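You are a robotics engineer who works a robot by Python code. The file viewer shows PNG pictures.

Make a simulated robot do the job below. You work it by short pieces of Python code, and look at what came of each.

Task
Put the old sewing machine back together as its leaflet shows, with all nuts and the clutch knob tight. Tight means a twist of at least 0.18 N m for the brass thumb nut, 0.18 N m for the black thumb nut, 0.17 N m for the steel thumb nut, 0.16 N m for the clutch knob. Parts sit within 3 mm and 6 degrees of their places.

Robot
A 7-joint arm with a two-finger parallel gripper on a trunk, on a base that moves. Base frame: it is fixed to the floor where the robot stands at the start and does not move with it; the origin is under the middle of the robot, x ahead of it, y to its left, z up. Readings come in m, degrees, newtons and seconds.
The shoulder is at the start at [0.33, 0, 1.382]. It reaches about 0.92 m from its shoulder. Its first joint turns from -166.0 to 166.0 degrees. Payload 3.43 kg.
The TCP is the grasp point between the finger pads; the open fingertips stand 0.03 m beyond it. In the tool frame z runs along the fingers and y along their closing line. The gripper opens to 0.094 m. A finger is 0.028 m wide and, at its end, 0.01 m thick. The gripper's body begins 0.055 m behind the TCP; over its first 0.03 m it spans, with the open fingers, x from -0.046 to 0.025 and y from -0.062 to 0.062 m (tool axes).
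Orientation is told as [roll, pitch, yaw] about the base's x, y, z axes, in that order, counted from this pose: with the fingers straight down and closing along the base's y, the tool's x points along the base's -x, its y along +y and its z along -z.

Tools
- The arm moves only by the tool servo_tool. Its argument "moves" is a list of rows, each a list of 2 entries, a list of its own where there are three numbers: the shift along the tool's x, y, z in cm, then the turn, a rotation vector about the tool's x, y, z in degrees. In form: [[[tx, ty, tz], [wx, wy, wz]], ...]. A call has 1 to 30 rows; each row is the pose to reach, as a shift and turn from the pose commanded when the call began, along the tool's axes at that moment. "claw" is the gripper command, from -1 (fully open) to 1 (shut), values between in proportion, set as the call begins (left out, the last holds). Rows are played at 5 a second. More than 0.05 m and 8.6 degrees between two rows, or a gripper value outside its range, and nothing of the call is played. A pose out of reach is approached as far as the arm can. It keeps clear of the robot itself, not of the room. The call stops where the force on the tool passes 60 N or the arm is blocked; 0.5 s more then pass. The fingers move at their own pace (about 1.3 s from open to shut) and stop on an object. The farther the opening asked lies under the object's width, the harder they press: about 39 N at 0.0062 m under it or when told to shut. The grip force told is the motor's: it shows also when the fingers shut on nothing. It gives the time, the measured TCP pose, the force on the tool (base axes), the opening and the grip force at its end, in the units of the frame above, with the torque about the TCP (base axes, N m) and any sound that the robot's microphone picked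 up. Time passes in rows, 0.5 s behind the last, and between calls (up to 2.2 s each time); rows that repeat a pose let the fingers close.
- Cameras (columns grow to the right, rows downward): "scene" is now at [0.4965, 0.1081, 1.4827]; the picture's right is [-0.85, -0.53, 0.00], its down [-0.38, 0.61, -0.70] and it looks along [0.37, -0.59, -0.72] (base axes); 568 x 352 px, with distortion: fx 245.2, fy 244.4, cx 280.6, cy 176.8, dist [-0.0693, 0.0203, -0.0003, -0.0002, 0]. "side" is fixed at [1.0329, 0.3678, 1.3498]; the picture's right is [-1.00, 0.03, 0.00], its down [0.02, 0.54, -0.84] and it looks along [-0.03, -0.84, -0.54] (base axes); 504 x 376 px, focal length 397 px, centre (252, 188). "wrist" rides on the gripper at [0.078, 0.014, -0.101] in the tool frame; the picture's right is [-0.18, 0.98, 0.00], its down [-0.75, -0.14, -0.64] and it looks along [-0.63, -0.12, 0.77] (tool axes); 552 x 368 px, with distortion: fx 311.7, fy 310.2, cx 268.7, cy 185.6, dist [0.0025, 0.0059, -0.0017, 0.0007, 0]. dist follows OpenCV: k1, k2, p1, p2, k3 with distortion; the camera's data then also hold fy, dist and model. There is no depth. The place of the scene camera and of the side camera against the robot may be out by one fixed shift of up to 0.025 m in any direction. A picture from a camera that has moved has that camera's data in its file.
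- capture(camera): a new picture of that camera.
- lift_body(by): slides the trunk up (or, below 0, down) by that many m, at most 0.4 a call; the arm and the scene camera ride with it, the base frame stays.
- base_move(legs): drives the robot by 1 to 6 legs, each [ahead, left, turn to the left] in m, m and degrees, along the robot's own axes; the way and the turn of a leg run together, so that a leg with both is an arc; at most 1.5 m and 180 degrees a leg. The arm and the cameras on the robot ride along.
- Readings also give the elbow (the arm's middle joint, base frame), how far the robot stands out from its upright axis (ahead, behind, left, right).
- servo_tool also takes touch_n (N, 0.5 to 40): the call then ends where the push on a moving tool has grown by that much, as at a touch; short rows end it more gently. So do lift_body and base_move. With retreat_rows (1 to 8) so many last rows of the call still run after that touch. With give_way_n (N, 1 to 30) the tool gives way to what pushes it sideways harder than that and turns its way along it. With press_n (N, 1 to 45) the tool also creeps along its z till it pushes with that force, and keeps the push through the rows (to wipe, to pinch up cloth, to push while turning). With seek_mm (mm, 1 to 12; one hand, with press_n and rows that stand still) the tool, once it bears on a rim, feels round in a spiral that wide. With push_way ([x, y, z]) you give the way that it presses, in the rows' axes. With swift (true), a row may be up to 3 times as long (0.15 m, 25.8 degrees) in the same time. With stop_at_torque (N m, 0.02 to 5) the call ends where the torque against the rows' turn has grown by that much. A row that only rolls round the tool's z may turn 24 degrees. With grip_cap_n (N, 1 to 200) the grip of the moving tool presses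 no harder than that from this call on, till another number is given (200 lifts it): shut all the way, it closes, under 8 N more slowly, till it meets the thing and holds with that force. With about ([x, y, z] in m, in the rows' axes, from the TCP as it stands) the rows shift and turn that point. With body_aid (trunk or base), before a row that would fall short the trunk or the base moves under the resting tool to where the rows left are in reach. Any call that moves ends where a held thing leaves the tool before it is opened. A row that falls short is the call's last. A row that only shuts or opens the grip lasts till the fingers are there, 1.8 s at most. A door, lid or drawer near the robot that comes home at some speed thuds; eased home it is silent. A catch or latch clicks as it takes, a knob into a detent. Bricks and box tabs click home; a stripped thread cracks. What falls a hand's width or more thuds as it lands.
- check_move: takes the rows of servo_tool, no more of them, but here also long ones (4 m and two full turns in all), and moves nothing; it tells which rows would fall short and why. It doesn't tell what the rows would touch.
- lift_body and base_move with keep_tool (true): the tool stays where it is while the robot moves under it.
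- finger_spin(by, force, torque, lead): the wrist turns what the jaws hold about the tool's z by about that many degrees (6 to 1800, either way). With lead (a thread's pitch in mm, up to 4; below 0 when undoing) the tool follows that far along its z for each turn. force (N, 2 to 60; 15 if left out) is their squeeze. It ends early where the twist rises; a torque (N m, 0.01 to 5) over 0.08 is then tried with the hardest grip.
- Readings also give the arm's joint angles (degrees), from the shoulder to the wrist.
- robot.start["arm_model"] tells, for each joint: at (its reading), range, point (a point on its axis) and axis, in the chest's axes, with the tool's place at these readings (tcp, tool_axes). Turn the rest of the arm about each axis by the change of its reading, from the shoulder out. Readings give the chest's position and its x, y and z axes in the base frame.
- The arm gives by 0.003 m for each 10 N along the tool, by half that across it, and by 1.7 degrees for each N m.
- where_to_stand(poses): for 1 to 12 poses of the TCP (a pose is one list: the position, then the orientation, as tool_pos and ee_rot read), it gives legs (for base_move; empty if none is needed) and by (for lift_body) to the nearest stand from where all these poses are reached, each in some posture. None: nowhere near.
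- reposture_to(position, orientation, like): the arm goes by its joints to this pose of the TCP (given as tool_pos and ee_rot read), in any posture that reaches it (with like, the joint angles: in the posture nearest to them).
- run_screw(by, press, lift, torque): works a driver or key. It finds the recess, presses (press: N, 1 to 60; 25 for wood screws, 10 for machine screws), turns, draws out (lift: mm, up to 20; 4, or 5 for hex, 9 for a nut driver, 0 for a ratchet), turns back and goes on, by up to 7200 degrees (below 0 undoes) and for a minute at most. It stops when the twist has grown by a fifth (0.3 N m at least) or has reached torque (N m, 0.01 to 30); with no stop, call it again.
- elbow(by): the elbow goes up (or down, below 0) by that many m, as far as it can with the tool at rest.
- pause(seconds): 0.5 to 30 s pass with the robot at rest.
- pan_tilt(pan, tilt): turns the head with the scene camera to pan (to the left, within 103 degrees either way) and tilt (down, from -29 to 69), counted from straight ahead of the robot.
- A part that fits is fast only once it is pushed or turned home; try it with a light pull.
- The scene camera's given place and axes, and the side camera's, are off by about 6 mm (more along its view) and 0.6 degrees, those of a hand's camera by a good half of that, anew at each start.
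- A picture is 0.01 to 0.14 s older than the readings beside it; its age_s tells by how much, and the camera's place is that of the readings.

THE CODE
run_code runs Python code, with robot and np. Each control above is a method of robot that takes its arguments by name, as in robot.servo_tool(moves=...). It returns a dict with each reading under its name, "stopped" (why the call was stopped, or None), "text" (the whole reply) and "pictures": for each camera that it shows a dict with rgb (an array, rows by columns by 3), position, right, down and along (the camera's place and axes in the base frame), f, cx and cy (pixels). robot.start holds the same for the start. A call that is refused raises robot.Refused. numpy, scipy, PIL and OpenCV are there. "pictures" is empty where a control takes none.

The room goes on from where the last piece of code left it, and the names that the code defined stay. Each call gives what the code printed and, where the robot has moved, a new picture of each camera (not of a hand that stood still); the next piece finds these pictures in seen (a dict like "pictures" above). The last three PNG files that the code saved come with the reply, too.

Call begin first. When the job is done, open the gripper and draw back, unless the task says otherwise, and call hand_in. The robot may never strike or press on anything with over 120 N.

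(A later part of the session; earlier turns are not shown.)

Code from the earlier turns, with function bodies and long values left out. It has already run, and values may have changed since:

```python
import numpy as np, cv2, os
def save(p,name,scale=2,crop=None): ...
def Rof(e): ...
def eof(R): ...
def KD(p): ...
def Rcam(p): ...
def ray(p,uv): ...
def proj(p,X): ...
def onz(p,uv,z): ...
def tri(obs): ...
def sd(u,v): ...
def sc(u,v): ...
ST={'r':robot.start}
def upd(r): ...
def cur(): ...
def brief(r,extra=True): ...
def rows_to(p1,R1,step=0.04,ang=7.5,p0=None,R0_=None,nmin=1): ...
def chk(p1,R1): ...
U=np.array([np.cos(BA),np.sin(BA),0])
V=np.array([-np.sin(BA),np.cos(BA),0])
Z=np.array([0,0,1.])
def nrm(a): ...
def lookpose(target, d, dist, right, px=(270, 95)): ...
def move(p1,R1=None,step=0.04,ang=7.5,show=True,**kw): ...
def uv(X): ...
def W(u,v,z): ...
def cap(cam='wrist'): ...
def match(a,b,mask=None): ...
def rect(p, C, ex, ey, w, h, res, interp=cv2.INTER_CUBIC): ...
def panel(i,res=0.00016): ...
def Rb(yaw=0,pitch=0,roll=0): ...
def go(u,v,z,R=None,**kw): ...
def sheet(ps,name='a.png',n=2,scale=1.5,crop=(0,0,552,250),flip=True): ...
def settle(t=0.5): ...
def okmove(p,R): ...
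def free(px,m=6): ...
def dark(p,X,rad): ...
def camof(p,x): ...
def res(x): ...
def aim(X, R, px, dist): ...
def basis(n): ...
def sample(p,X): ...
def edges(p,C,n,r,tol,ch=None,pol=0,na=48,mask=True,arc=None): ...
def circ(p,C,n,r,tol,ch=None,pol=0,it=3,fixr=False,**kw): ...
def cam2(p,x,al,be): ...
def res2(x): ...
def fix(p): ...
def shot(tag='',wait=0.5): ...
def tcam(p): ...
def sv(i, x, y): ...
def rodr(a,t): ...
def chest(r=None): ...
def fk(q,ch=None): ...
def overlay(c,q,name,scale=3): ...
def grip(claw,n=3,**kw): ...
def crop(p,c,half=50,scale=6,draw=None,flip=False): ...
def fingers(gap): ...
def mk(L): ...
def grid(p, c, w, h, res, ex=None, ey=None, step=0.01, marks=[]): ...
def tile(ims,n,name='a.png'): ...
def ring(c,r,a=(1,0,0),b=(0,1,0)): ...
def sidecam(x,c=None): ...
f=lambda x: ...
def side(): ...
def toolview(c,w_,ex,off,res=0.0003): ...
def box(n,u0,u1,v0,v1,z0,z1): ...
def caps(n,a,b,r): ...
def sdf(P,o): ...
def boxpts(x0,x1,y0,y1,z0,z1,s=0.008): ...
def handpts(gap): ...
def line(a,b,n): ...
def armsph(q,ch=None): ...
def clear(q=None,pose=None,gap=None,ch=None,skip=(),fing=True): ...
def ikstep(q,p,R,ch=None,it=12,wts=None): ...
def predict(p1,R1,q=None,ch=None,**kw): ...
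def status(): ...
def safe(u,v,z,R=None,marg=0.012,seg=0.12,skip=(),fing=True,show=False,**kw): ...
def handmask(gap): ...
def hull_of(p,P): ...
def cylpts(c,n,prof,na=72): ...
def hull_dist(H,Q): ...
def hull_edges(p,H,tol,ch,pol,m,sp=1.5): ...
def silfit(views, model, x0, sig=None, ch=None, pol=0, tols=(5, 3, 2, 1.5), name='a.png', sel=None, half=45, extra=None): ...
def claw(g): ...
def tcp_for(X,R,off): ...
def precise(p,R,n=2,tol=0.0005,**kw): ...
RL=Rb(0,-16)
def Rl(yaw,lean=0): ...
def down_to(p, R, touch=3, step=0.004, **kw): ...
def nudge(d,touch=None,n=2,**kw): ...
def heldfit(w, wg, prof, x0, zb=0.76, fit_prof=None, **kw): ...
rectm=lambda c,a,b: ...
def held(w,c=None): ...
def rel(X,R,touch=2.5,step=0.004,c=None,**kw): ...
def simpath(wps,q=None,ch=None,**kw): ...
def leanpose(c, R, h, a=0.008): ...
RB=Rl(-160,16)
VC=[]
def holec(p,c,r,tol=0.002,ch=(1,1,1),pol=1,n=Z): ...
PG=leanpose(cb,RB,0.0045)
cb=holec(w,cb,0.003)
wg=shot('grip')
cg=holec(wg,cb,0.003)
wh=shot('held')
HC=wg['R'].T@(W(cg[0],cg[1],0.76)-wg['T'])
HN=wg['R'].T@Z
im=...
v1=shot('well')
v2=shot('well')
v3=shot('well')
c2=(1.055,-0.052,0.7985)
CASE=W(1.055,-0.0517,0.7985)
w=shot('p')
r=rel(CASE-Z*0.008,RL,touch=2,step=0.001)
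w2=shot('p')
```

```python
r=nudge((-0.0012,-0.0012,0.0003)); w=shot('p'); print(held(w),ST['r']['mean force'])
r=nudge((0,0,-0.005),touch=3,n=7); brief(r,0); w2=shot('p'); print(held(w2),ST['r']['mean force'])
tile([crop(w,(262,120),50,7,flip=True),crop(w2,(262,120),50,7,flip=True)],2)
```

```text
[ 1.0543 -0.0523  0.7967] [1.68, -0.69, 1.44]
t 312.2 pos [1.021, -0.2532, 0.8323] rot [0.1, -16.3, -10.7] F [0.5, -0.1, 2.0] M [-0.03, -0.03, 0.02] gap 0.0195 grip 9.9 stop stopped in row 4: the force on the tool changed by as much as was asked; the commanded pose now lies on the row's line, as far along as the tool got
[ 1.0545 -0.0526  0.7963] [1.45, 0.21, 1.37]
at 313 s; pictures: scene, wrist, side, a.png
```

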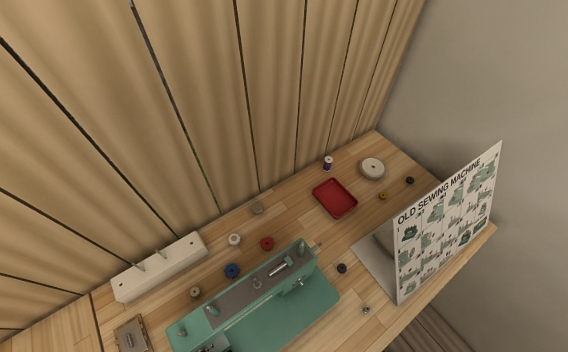

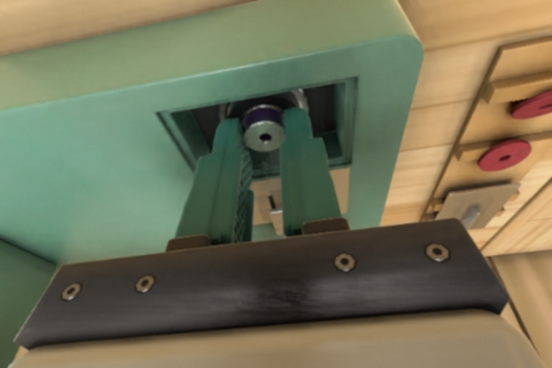

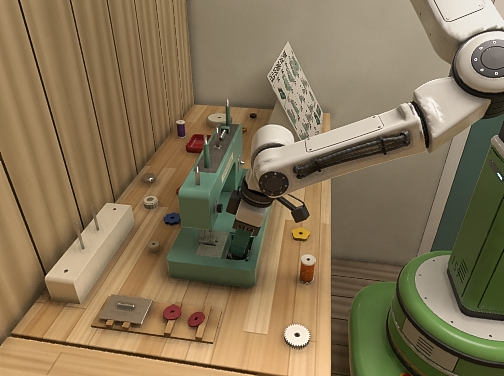

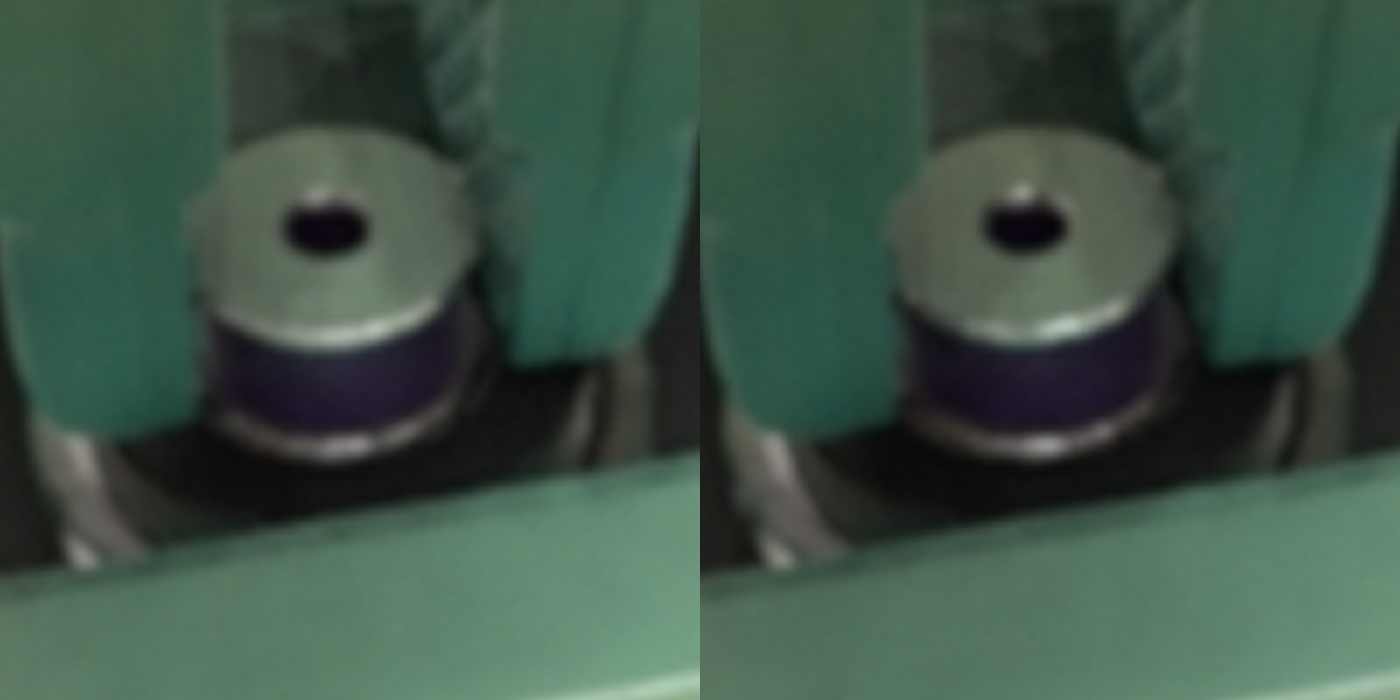

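```python
r=nudge((0.0009,0.0003,0.0)); w=shot('p'); print(held(w),ST['r']['mean force'])
r=nudge((0,0,-0.005),touch=3,n=7); brief(r,0); w2=shot('p'); print(held(w2),ST['r']['mean force'])
tile([crop(w,(262,120),50,7,flip=True),crop(w2,(262,120),50,7,flip=True)],2)
```

```text
[ 1.0546 -0.0526  0.7963] [0.77, 0.36, 1.05]
t 315.4 pos [1.0229, -0.2527, 0.8315] rot [0.1, -16.2, -10.7] F [-0.2, -0.1, 1.6] M [-0.01, 0.04, 0.03] gap 0.0195 grip 10.1 stop stopped in row 6: the force on the tool changed by as much as was asked; the commanded pose now lies on the row's line, as far along as the tool got
[ 1.0553 -0.0512  0.7954] [0.31, -0.73, 1.35]
at 316 s; pictures: scene, wrist, side, a.png
```

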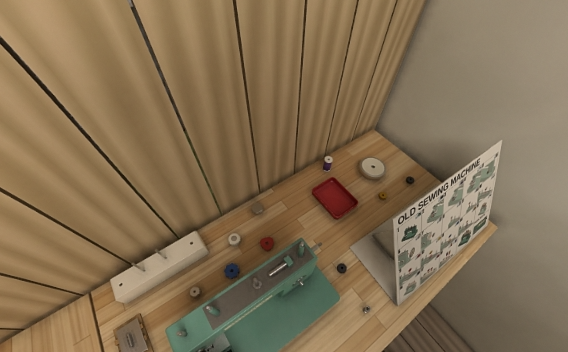

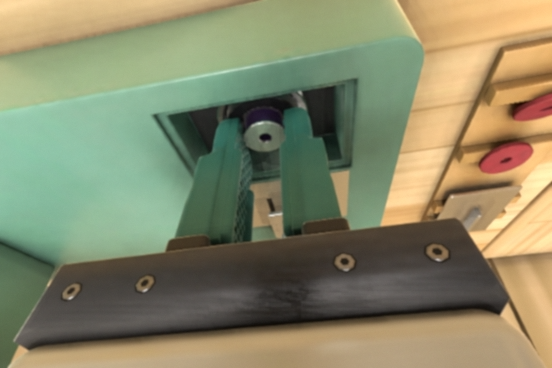

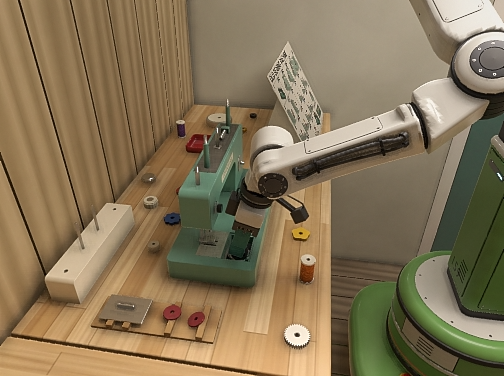

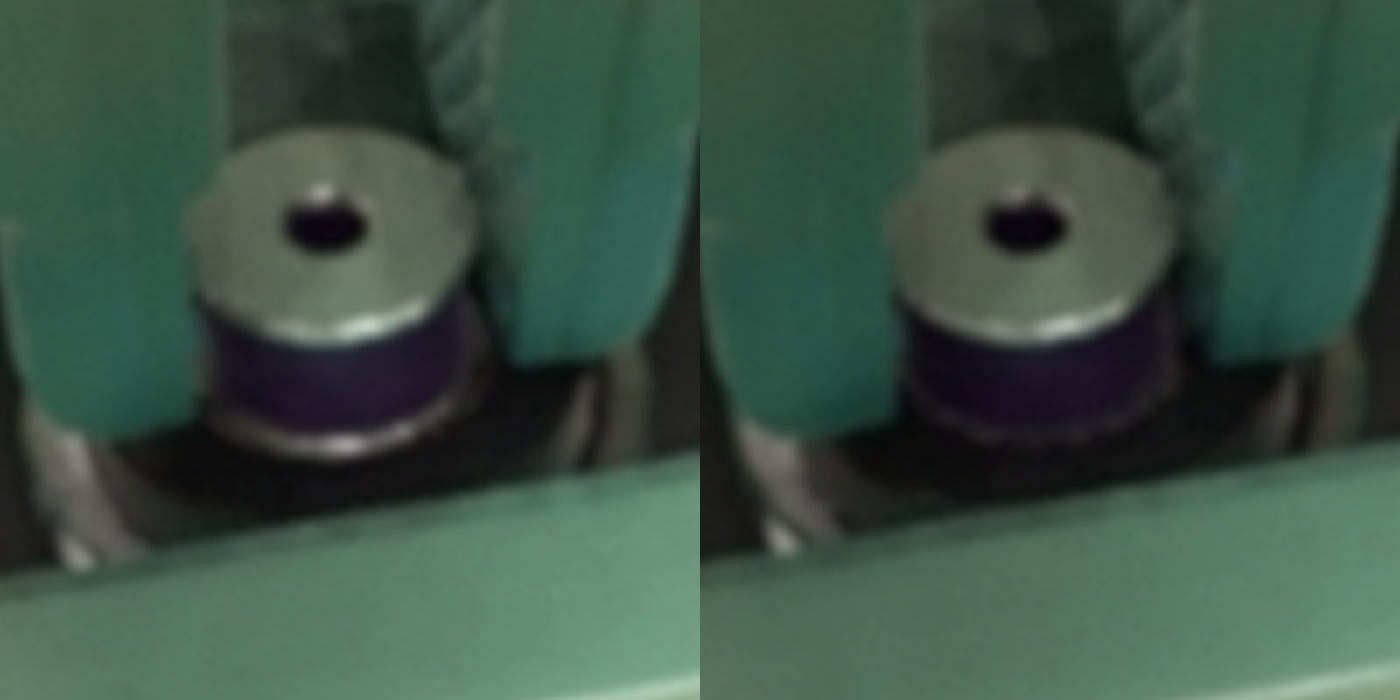

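```python
r=nudge((0,0,0.0004)); r=grip(claw(0.03),n=5); brief(r); w=shot('rel')
r=nudge((0,0,0.025),n=6); r=nudge((-0.015,0,0.04),n=4); w2=shot('rel')
safe(1.0,0.0,0.95,Rl(-30,10),marg=0.005,claw=-1); safe(1.03,0.05,0.92,Rl(-80,10),show=True); w3=shot('well')
X,e=tri([(p,proj(p,W(*holec(p,(1.055,-0.052,0.802),0.003,tol=0.003)))) for p in (w,w2,w3)]); print(uv(X),e)
tile([crop(p,proj(p,W(1.055,-0.052,0.8)),50,5,flip=True) for p in (w,w2,w3)],3)
```

```text
t 318.3 pos [1.0216, -0.2547, 0.8294] rot [0.2, -16.2, -10.7] F [0.2, -0.6, 0.2] M [-0.02, -0.02, 0.0] gap 0.0296 grip 0.0 stop None
   q [-124.4, 58.0, 124.0, 99.3, -51.7, -51.4, 7.7] elbow [0.6754, -0.1874, 1.1742]
   | mean force: [0.11, -0.12, 0.04]
   | joints allow a turn about the tool's z of: [210.0, -210.0]
uv [1.0314 0.0518 0.9228] rot [  0.1 -10.  -80.2] q [-111.2, 77.0, 120.2, 86.2, -88.4, -61.5, 103.8] elb [0.7431 0.0213 1.2834] gap 0.0939 F [-0.2, 0.6, 0.8] clr [(0.062, 'fing', 'arm'), (0.0721, 'body', 'arm'), (0.1118, 'neck', 'arm')]
  hole [ 1.0545 -0.0528  0.802 ] 0.0026 0.13 48
  hole [ 1.0559 -0.0518  0.802 ] 0.0025 0.08 48
  hole [ 1.0554 -0.0534  0.802 ] 0.0021 0.16 48
[ 1.0551 -0.0524  0.8024] [1.7871 1.2833 0.5369]
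at 326 s; pictures: scene, wrist, side, a.png
```

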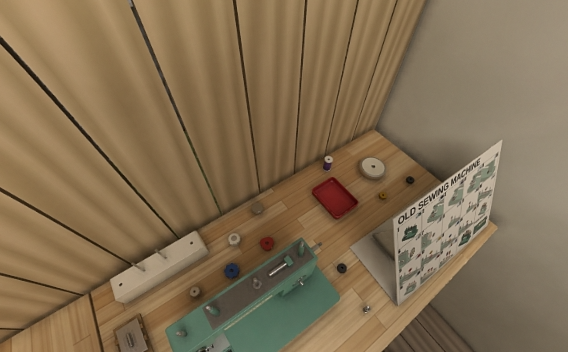

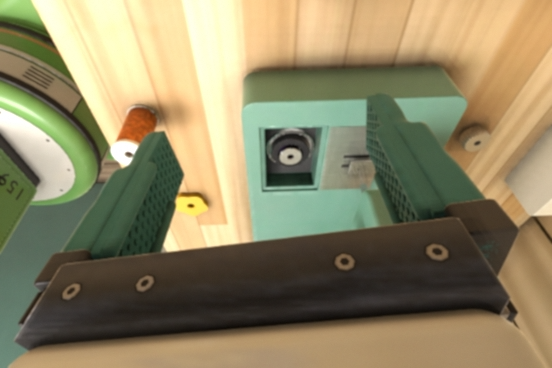

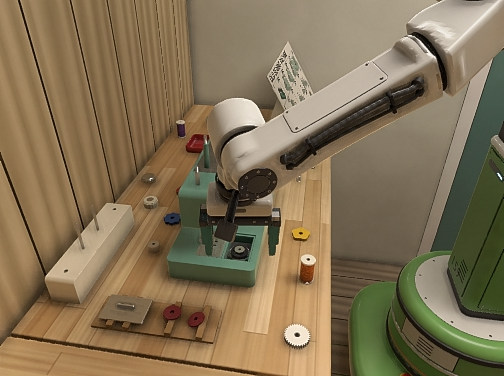

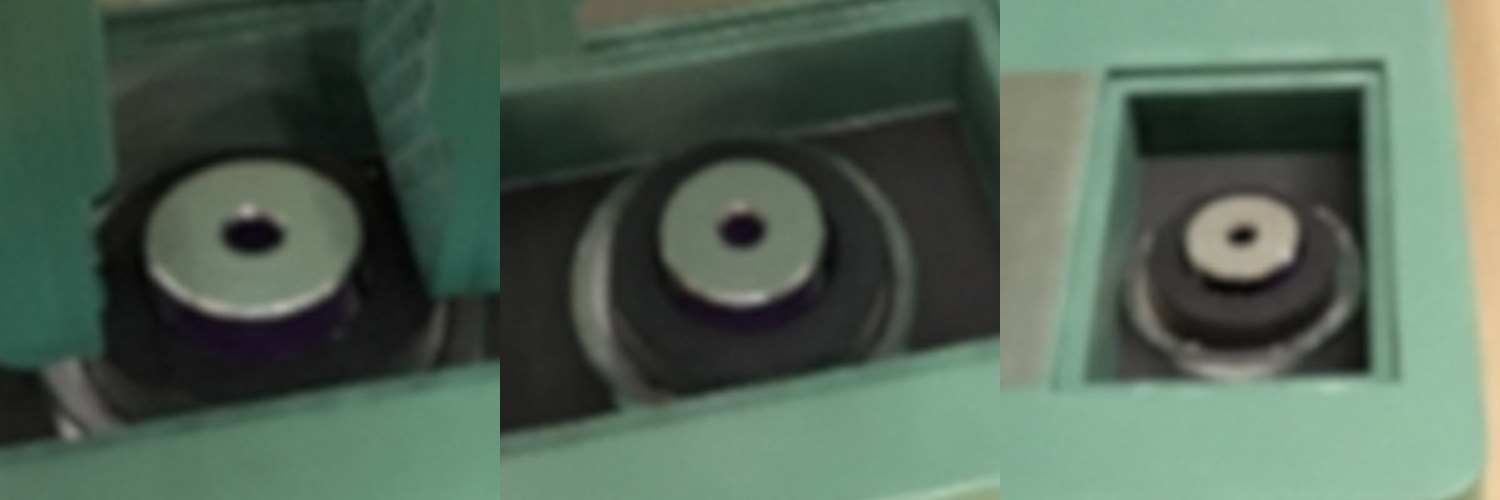

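```python
VP=[]
for (u,v,z,y,l) in [(1.12,0.13,0.92,-80,10),(1.225,0.125,0.86,-90,10),(1.225,0.19,0.86,-90,40),(1.19,0.12,0.88,-45,20),(1.17,0.11,0.86,0,25),(1.22,0.11,0.88,0,0)]:
    safe(u,v,z,Rl(y,l)); VP.append(shot('plate'))
status(); sheet(VP)
```

```text
NO [1.225 0.19  0.86 ] would fall short: row 1, 2 (row 1: the arm is stretched; short by 0.029 m and 14.0 degrees; no clear posture reaches the last pose from here; it does with the base 0.071 m ahead and 0.071 to the left and the trunk moved by -0.3; with body_aid the robot looks for a place from which the rows are in reach)
Traceback (most recent call last):
  File "code52", line 4, in <module>
    safe(u,v,z,Rl(y,l)); VP.append(shot('plate'))
    ~~~~^^^^^^^^^^^^^^^
  File "code30", line 58, in safe
    if not okmove(p1,R1): raise RuntimeError('reach')
                          ^^^^^^^^^^^^^^^^^^^^^^^^^^^
RuntimeError: reach
at 330 s; pictures: scene, wrist, side
```

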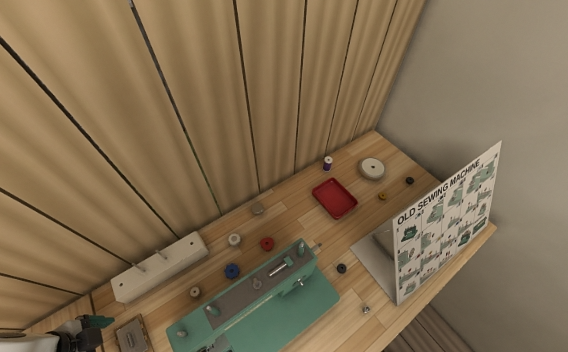

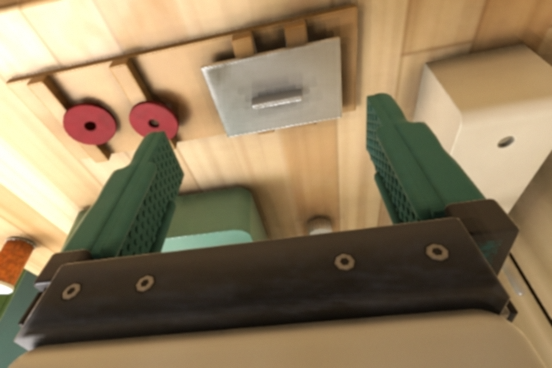

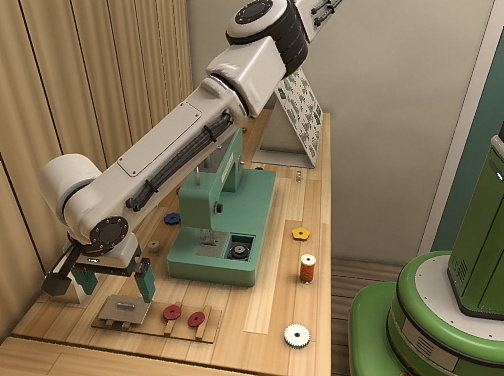

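```python
status()
for (u,v,z,y,l) in [(1.19,0.11,0.87,-45,15),(1.17,0.11,0.86,0,30),(1.22,0.11,0.88,0,5),(1.22,0.10,0.88,45,10),(1.235,0.09,0.86,90,16)]:
    safe(u,v,z,Rl(y,l)); VP.append(shot('plate'))
status(); tile([crop(p,proj(p,W(1.229,0.107,0.78)),90,3,flip=True) for p in VP[1:]],3)
```

```text
uv [1.2265 0.124  0.8599] rot [  0.   -9.7 -90.1] q [-66.8, 63.1, 102.4, 18.0, -99.9, -67.9, 139.7] elb [ 1.0061 -0.0345  1.2138] gap 0.0939 F [-0.3, 0.8, 0.7] clr [(0.043, 'fing', 'rack'), (0.1096, 'body', 'cover'), (0.1411, 'neck', 'arm')]
uv [1.2214 0.0997 0.8778] rot [ 0.1 -9.9 45. ] q [-81.5, 73.2, 118.4, 59.9, -82.2, -48.8, -31.9] elb [0.9282 0.0217 1.2645] gap 0.0939 F [-0.3, 0.4, 0.4] clr [(0.0367, 'cam', 'arm'), (0.0609, 'fing', 'rack'), (0.0838, 'neck', 'arm')]
Traceback (most recent call last):
  File "code53", line 4, in <module>
    safe(u,v,z,Rl(y,l)); VP.append(shot('plate'))
    ~~~~^^^^^^^^^^^^^^^
  File "code30", line 63, in safe
    if w[0]<marg: status(); raise RuntimeError('clearance %s on the way to %s'%(w,uv(pp)))
                            ^^^^^^^^^^^^^^^^^^^^^^^^^^^^^^^^^^^^^^^^^^^^^^^^^^^^^^^^^^^^^^
RuntimeError: clearance (-0.0011, 'cam', 'arm') on the way to [1.235 0.09  0.86 ]
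at 339 s; pictures: scene, wrist, side
```

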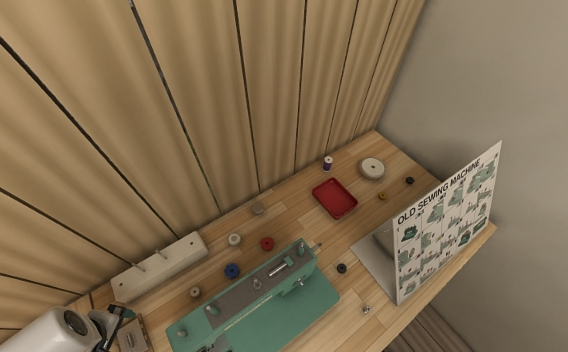

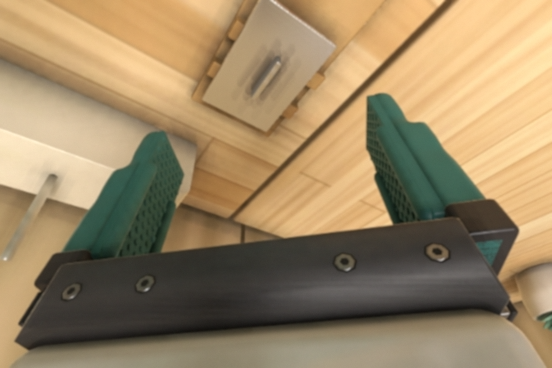

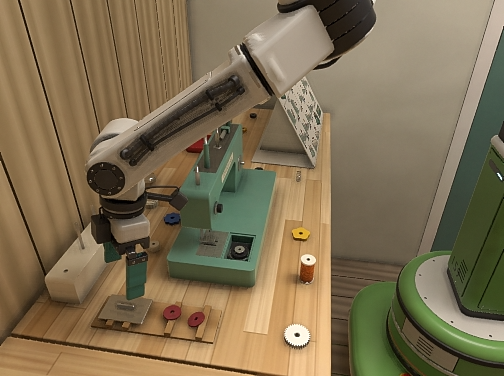

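```python
tile([crop(p,proj(p,W(1.229,0.107,0.78)),90,3,flip=True) for p in VP],3)
```

```text
at 339 s; pictures: a.png
```

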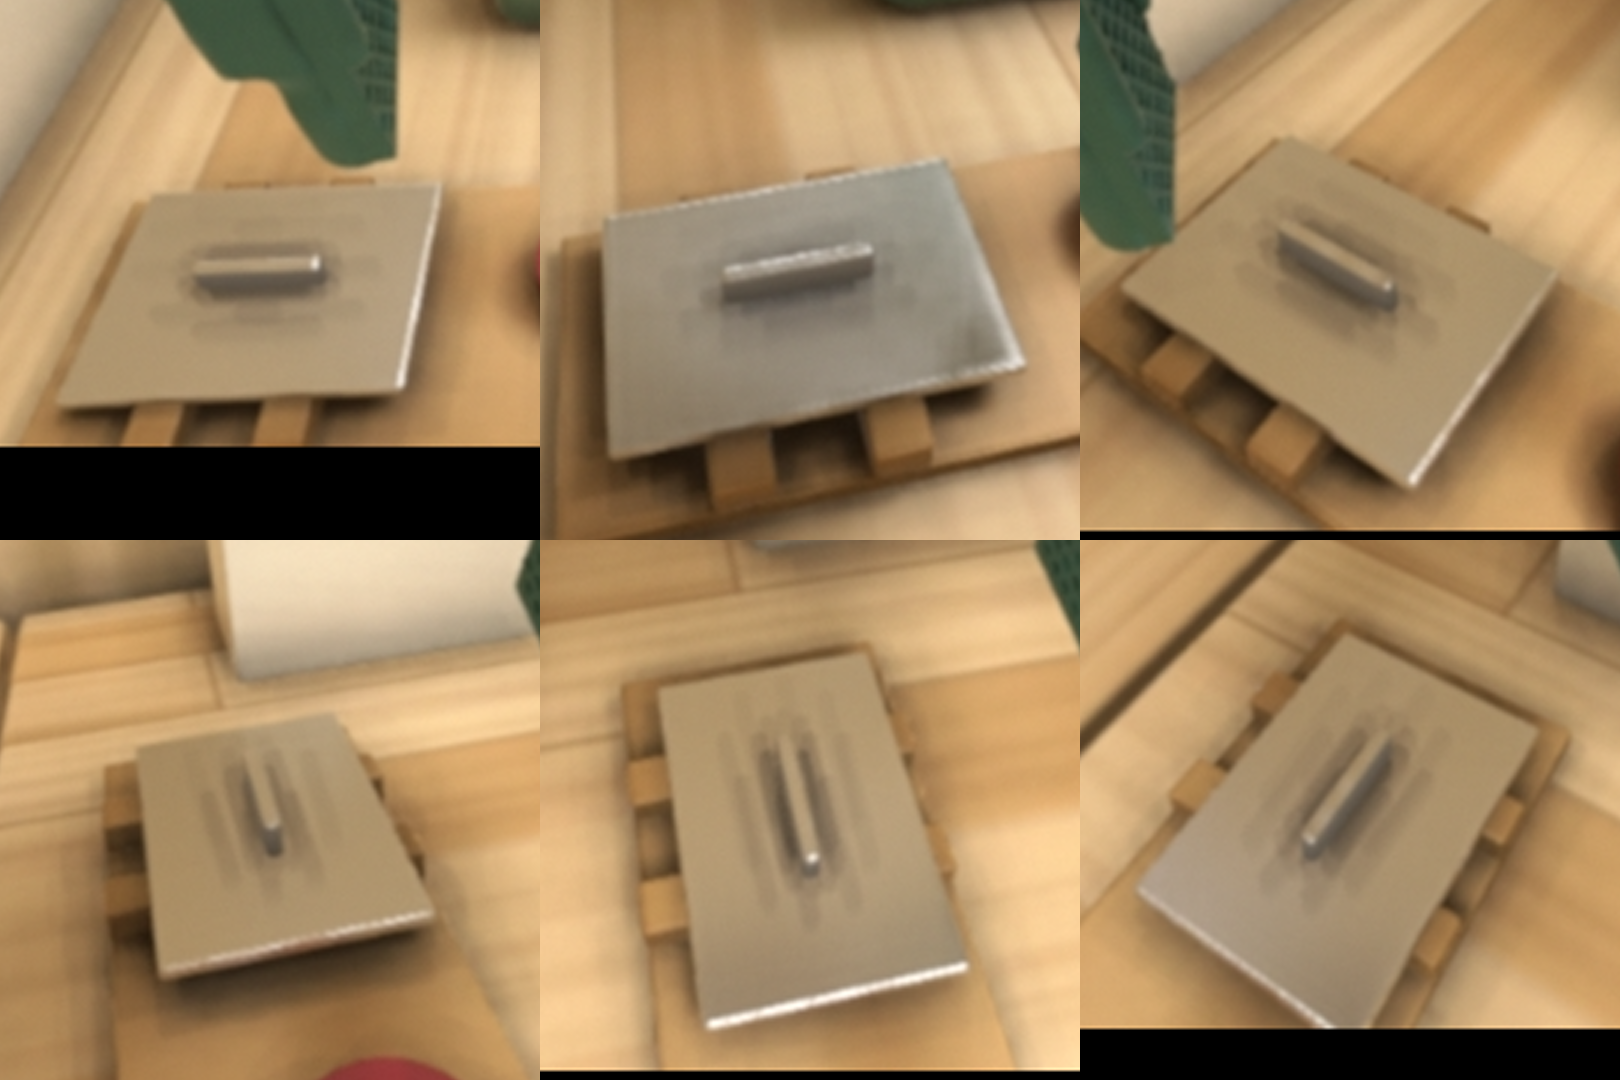

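```python
def mkcrop(views,centres,half,scale,n,flip=True):
    S_=2*half*scale
    def f(i,x,y):
        x-=S_*(i%n); y-=S_*(i//n)
        if flip: x,y=S_-1-x,S_-1-y
        c=centres[i]; return (views[i],((x+.5)/scale+round(c[0]-half)-.5,(y+.5)/scale+round(c[1]-half)-.5))
    return f
vp=mkcrop(VP,[proj(p,W(1.229,0.107,0.78)) for p in VP],90,3,3)
PC={}
for k,l in {'BL':[(0,58,403),(1,611,457),(2,1122,286),(3,136,747),(4,658,688),(5,1346,632)],'BR':[(0,152,195),(1,606,217),(2,1285,138),(3,340,714),(4,866,652),(5,1538,731)],'FR':[(0,440,184),(1,945,161),(2,1557,273),(3,431,911),(4,966,964)],'FL':[(0,403,385),(1,1022,361),(2,1410,484),(3,160,972),(4,707,1022),(5,1141,888)],'ribF':[(0,319,262),(1,870,249),(2,1391,288),(3,273,826),(4,812,857),(5,1310,838)],'ribB':[(0,196,266),(1,724,272),(2,1282,226),(4,785,738),(5,1378,736)]}.items():
    X,e=tri([vp(*a) for a in l]); PC[k]=uv(X); print(k,uv(X),np.round(e,1))
pc=np.mean([PC[k] for k in('BL','BR','FR','FL')],0); d=(PC['BL']+PC['BR']-PC['FL']-PC['FR'])/2; d2=(PC['BL']-PC['BR']+PC['FL']-PC['FR'])/2
print(pc,np.linalg.norm(d),np.linalg.norm(d2),np.degrees(np.arctan2(d[1],d[0])),np.degrees(np.arctan2(-d2[0],d2[1])))
```

```text
BL [1.2704 0.1362 0.776 ] [1.7 1.1 1.5 0.2 0.9 1. ]
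BR [1.2715 0.0817 0.7753] [0.9 0.7 0.9 1.9 0.6 0.9]
FR [1.1915 0.0818 0.7766] [0.5 0.5 0.7 0.4 0.5]
FL [1.1911 0.1343 0.7759] [1.9 1.8 0.4 1.4 1.2 1.8]
ribF [1.2158 0.1082 0.7846] [1.4 0.6 0.7 0.2 1.  1.6]
ribB [1.2451 0.1088 0.7852] [0.4 2.4 0.2 0.9 1.2]
[1.2311 0.1085 0.7759] 0.07963843439875284 0.05350706548534719 0.6300344261616405 0.7817392093292477
at 339 s; pictures: none, as the robot has not moved
```

```python
RP=Rl(90.7,16); PG=leanpose((1.2308,0.1085),RP,0.0175,a=0.008); print(uv(PG))
print(simpath([(W(1.23,0.12,1.0),Rl(45,10)),(W(1.235,0.12,1.0),RP),(PG+Z*0.06+V*0.01,RP),(PG,RP)],skip=('rack',),gap=0.045))
```

```text
[1.2308 0.1057 0.8102]
(array([-69.,  66., 120.,  42., -74., -48., -82.]), np.float64(0.0), (0.0175, 'fing', 'bench'))
at 339 s; pictures: none, as the robot has not moved
```

```python
safe(1.23,0.12,1.0,Rl(45,10),claw=claw(0.046)); safe(1.235,0.12,1.0,RP); safe(*uv(PG+Z*0.05+V*0.003),RP,show=True); w=shot('plate')
def platepts(c,yaw,Ru=U,Rv=V,Rz=Z,a=0.04,b=0.0267,t=0.0025):
    e1=Ru*np.cos(yaw)+Rv*np.sin(yaw); e2=-Ru*np.sin(yaw)+Rv*np.cos(yaw)
    return np.array([c+e1*a*i+e2*b*j-Rz*t*k for k in(0,1) for i,j in((-1,-1),(-1,1),(1,1),(1,-1))])
r=down_to(PG+Z*0.015,RP,step=0.008); w2=shot('plate')
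xp=silfit([w,w2],lambda x:platepts(W(x[0],x[1],0.776),x[2],a=x[3],b=x[4]),[1.2311,0.1085,0.012,0.04,0.0267],sig=[.01,.01,.1,.001,.001],tols=(4,2,1.5),half=110)
```

```text
uv [1.2298 0.1076 0.8582] rot [  0.1 -15.9  91.1] q [-75.4, 69.2, 112.9, 54.4, -66.5, -57.2, -85.2] elb [ 0.9591 -0.0004  1.2425] gap 0.0459 F [-0.3, 0.6, 0.1] clr [(0.0324, 'cam', 'arm'), (0.0405, 'fing', 'rack'), (0.0725, 'body', 'arm')]
fit [1.2307 0.1097 0.0134 0.0403 0.0272] med px 0.24 [286, 273]
at 350 s; pictures: scene, wrist, side, a.png
```

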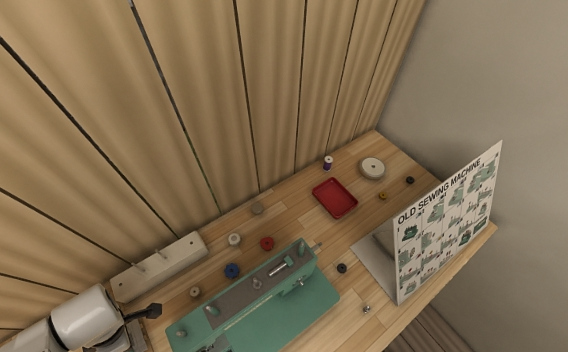

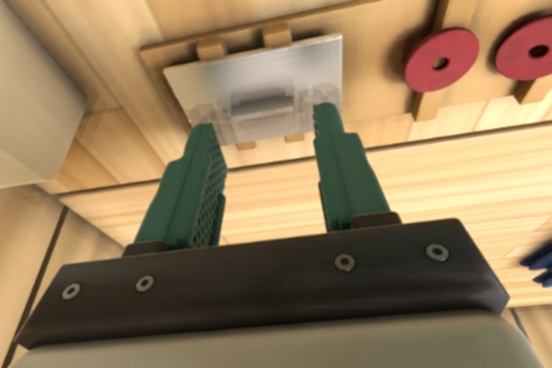

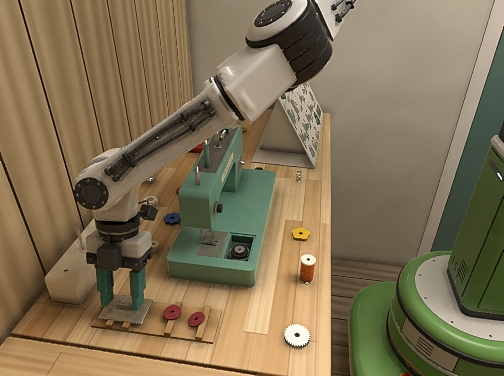

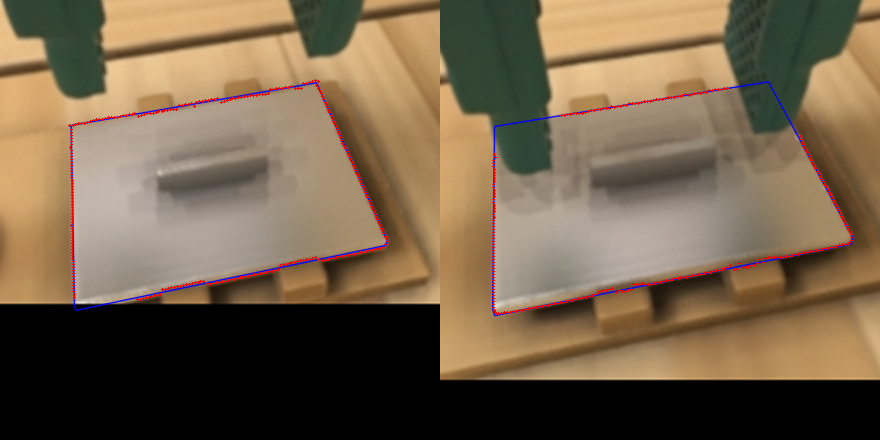

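```python
RP=Rl(90+np.degrees(xp[2]),16); PG=leanpose(xp[:2],RP,0.0172,a=0.007)
r=down_to(PG,RP,touch=2,step=0.003); brief(r,0); w=shot('p'); print('corner',uv(w['T']+w['R']@[0.014,0,0.03]),eof(w['R']))
r=grip(1,n=6,grip_cap_n=22); brief(r,0); wg=shot('grip'); print('corner',uv(wg['T']+wg['R']@[0.014,0,0.03]))
r=nudge((0,0,0.03),n=8); wh=shot('held'); brief(ST['r'])
a_,b_,n_=wg['R'].T@U,wg['R'].T@V,wg['R'].T@Z; c0=wg['R'].T@(W(xp[0],xp[1],0.776)-wg['T'])
xh=[silfit([tcam(k)],lambda x:platepts(c0+a_*x[0]+b_*x[1],x[2],a_,b_,n_,a=xp[3],b=xp[4]),[0,0,xp[2]],tols=(6,3,2,1.5),half=120,name=nm) for k,nm in((wg,None),(wh,'a.png'))]
```

```text
t 351.2 pos [1.2285, -0.1319, 0.8092] rot [0.0, -15.9, 79.4] F [0.6, 0.5, -1.2] M [-0.03, -0.01, 0.0] gap 0.0459 grip 0.0 stop None
corner [1.2312 0.1023 0.777 ] [  0.1472 -15.8945  79.3793]
t 353.8 pos [1.2286, -0.1316, 0.809] rot [-0.1, -16.2, 79.8] F [-0.6, -0.3, 1.1] M [0.03, 0.0, 0.05] gap 0.0314 grip 22.9 stop None
corner [1.2313 0.1019 0.777 ]
t 356.9 pos [1.2272, -0.1315, 0.8409] rot [-0.1, -16.2, 79.8] F [0.6, -0.2, -2.1] M [0.01, 0.02, -0.01] gap 0.0314 grip 23.2 stop None
   q [-74.3, 67.0, 112.6, 51.2, -65.5, -55.4, -84.2] elbow [0.9479, -0.191, 1.2283]
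   | mean force: [-0.41, 0.06, -1.22]
fit [ 0.0005 -0.0005  0.0175] med px 0.32 [264]
fit [ 0.0005 -0.0004  0.0168] med px 0.2 [264]
at 357 s; pictures: scene, wrist, side, a.png
```

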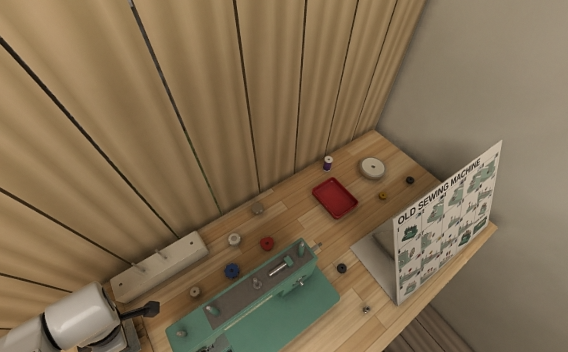

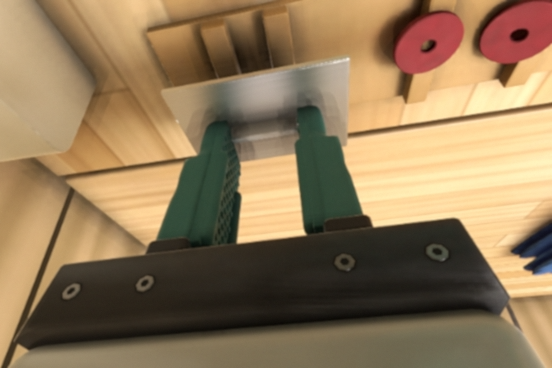

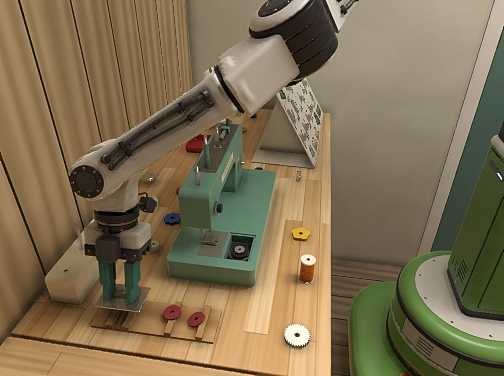

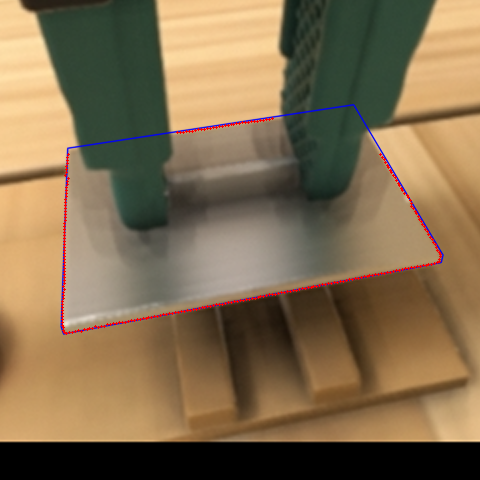

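```python
x=xh[1]; HC=c0+a_*x[0]+b_*x[1]; e1=a_*np.cos(x[2])+b_*np.sin(x[2]); HF=np.array([e1,np.cross(n_,e1),n_]).T; print(HC,HF)
def Rpart(yaw): # tool orientation that lays the plate's long axis along -V turned by yaw
    e=-V*np.cos(yaw)+U*np.sin(yaw); return np.array([e,np.cross(Z,e),Z]).T@HF.T
RQ=Rpart(0); print(eof(RQ))
safe(1.235,0.12,1.02,RP); safe(1.2,0.11,1.04,Rl(45,16)); safe(1.08,0.1,1.0,RQ); safe(1.0,0.03,0.97,RQ)
WELL=W(1.0553,-0.0524,0.81)
safe(*uv(tcp_for(WELL+Z*0.11-U*0.03,RQ,HC)),RQ); 
safe(*uv(tcp_for(WELL+Z*0.055-U*0.015,RQ,HC)),RQ,show=True,marg=0.008); v1=shot('well')
r=rel(WELL+Z*0.035,RQ); v2=shot('well'); print(held(v2))
c=(1.0553,-0.0524,0.81)
tile([grid(p,c,0.1,0.07,0.00013,marks=[rectm(c,0.0272,0.0403)]) for p in (w3,v3,v1,v2)],2)
```

```text
[0.0072 0.0001 0.033 ] [[-0.0013 -0.9601 -0.2796]
 [-1.      0.0017 -0.0011]
 [ 0.0015  0.2796 -0.9601]]
[ -0.0663 -16.2342 -11.1372]
uv [ 1.0357 -0.052   0.8995] rot [  0.  -16.2  -0.1] q [-121.6, 71.9, 125.4, 110.7, -57.4, -49.8, -1.9] elb [ 0.6883 -0.0107  1.2507] gap 0.0314 F [0.4, 0.6, -0.8] clr [(0.0355, 'fing', 'knob'), (0.0433, 'body', 'arm'), (0.0835, 'neck', 'arm')]
[ 1.056  -0.0515  0.8448]
at 369 s; pictures: scene, wrist, side, a.png
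```

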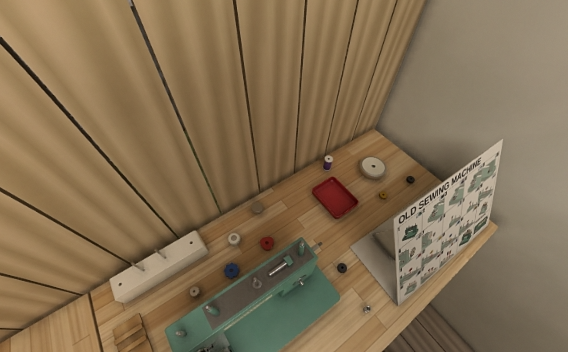

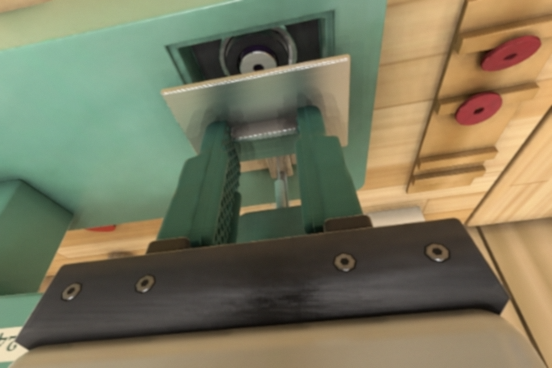

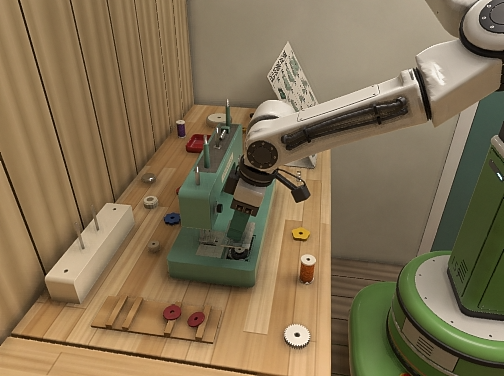

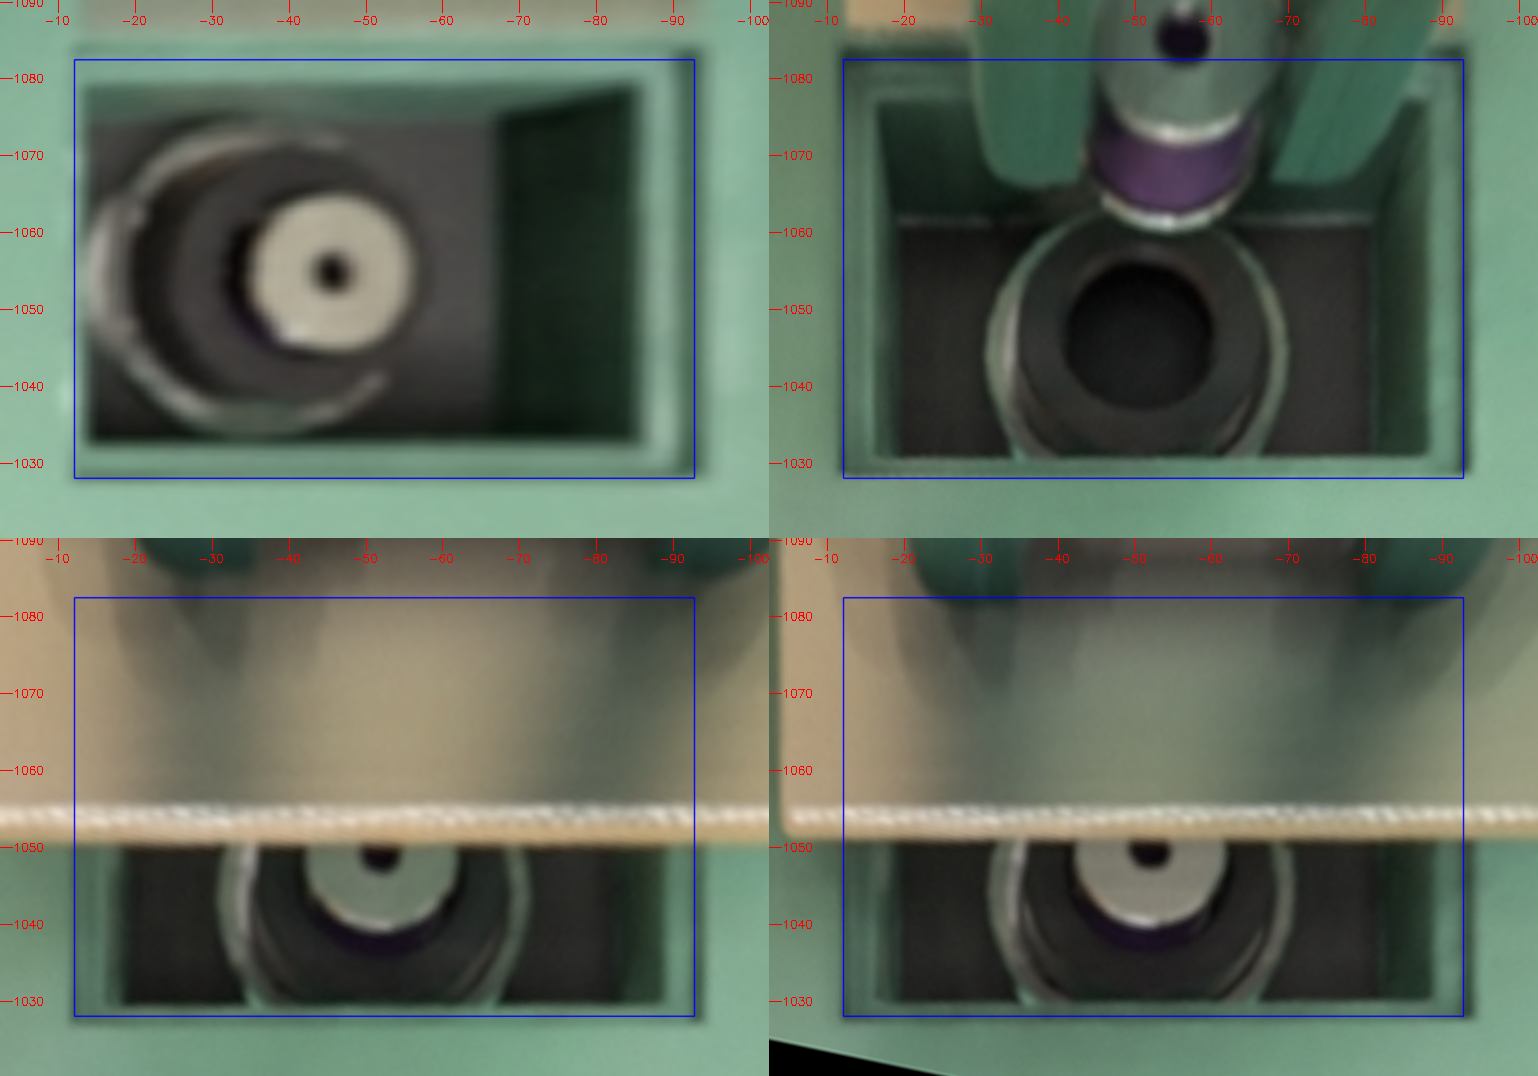

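```python
WELL=W(1.0557,-0.0527,0.81)
r=rel(WELL+Z*0.015,RQ); w=shot('p'); print(held(w))
r=rel(WELL+Z*0.006,RQ,step=0.002); w=shot('p'); print(held(w),r['stopped'],eof(w['R']))
r=rel(WELL-Z*0.004,RQ,touch=3,step=0.001); brief(r,0); w2=shot('p'); print(held(w2),ST['r']['mean force'],eof(w2['R']))
c=(1.0557,-0.0527,0.81)
tile([grid(p,c,0.1,0.07,0.00013,marks=[rectm(c,0.0282,0.0412)]) for p in (w,w2)],2)
```

```text
[ 1.0566 -0.0536  0.8245]
[ 1.0551 -0.0509  0.8166] None [ -0.02   -16.3406 -11.2587]
t 374.3 pos [1.0225, -0.2536, 0.8458] rot [-0.2, -15.8, -10.9] F [-0.2, -0.6, -1.5] M [0.01, 0.02, 0.04] gap 0.0314 grip 22.8 stop stopped in row 7: the force on the tool changed by as much as was asked; the commanded pose now lies on the row's line, as far along as the tool got
[ 1.0543 -0.052   0.8124] [0.14, 0.09, -1.45] [ -0.1111 -15.7854 -10.8135]
at 375 s; pictures: scene, wrist, side, a.png
```

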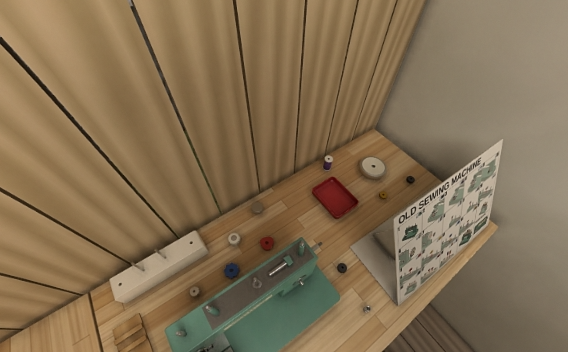

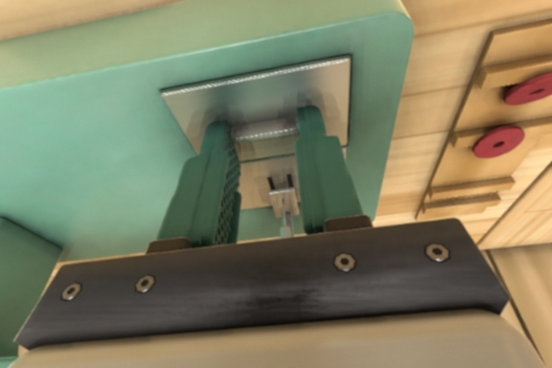

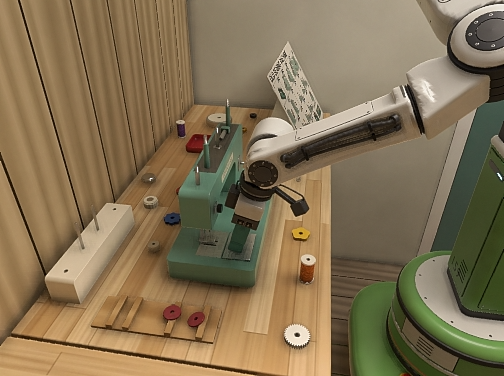

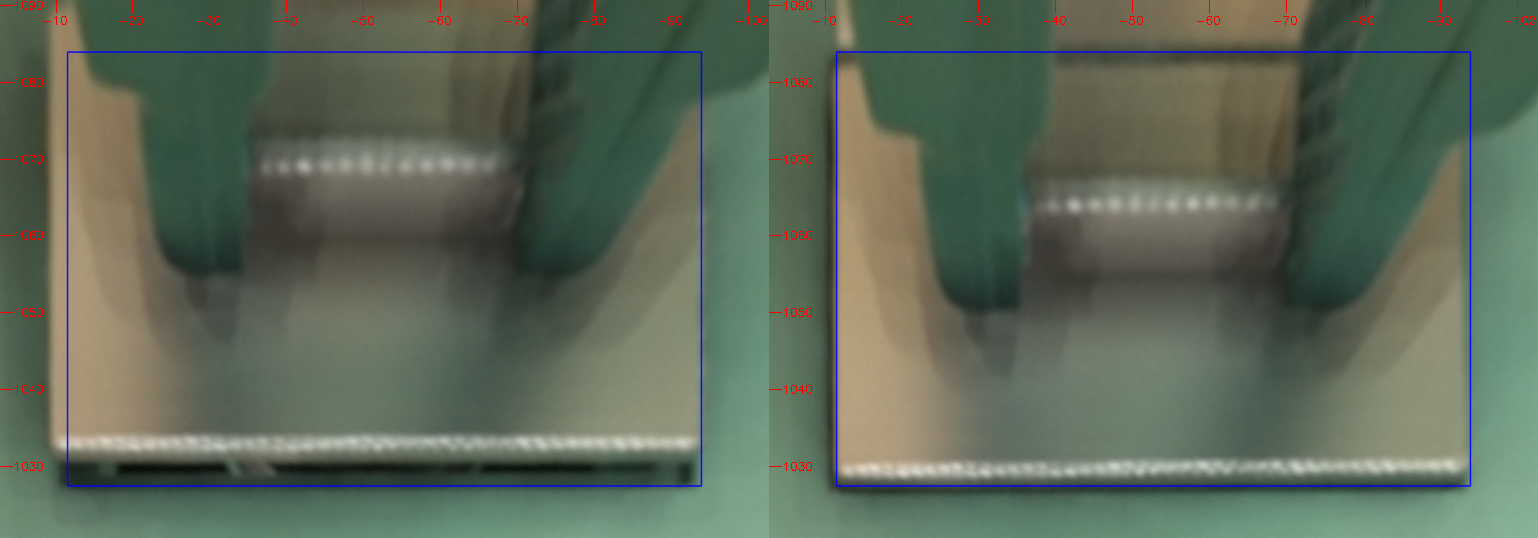

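```python
r=nudge((0.0013,-0.0006,0.0003)); w=shot('p'); print(held(w),ST['r']['mean force'])
r=nudge((0,0,-0.006),touch=3,n=8); brief(r,0); w2=shot('p'); print(held(w2),ST['r']['mean force'],eof(w2['R']))
tile([grid(p,c,0.1,0.07,0.00013,marks=[rectm(c,0.0282,0.0412)]) for p in (w,w2)],2)
```

```text
[ 1.0565 -0.0529  0.8126] [0.2, 0.11, -1.12]
t 377.2 pos [1.024, -0.2546, 0.8452] rot [-0.2, -15.8, -11.0] F [-0.6, 0.0, -0.5] M [0.0, 0.01, -0.03] gap 0.0314 grip 23.4 stop stopped in row 4: the force on the tool changed by as much as was asked; the commanded pose now lies on the row's line, as far along as the tool got
[ 1.056  -0.053   0.8115] [0.15, 0.02, -0.77] [ -0.1916 -15.8417 -10.856 ]
at 378 s; pictures: scene, wrist, side, a.png
```

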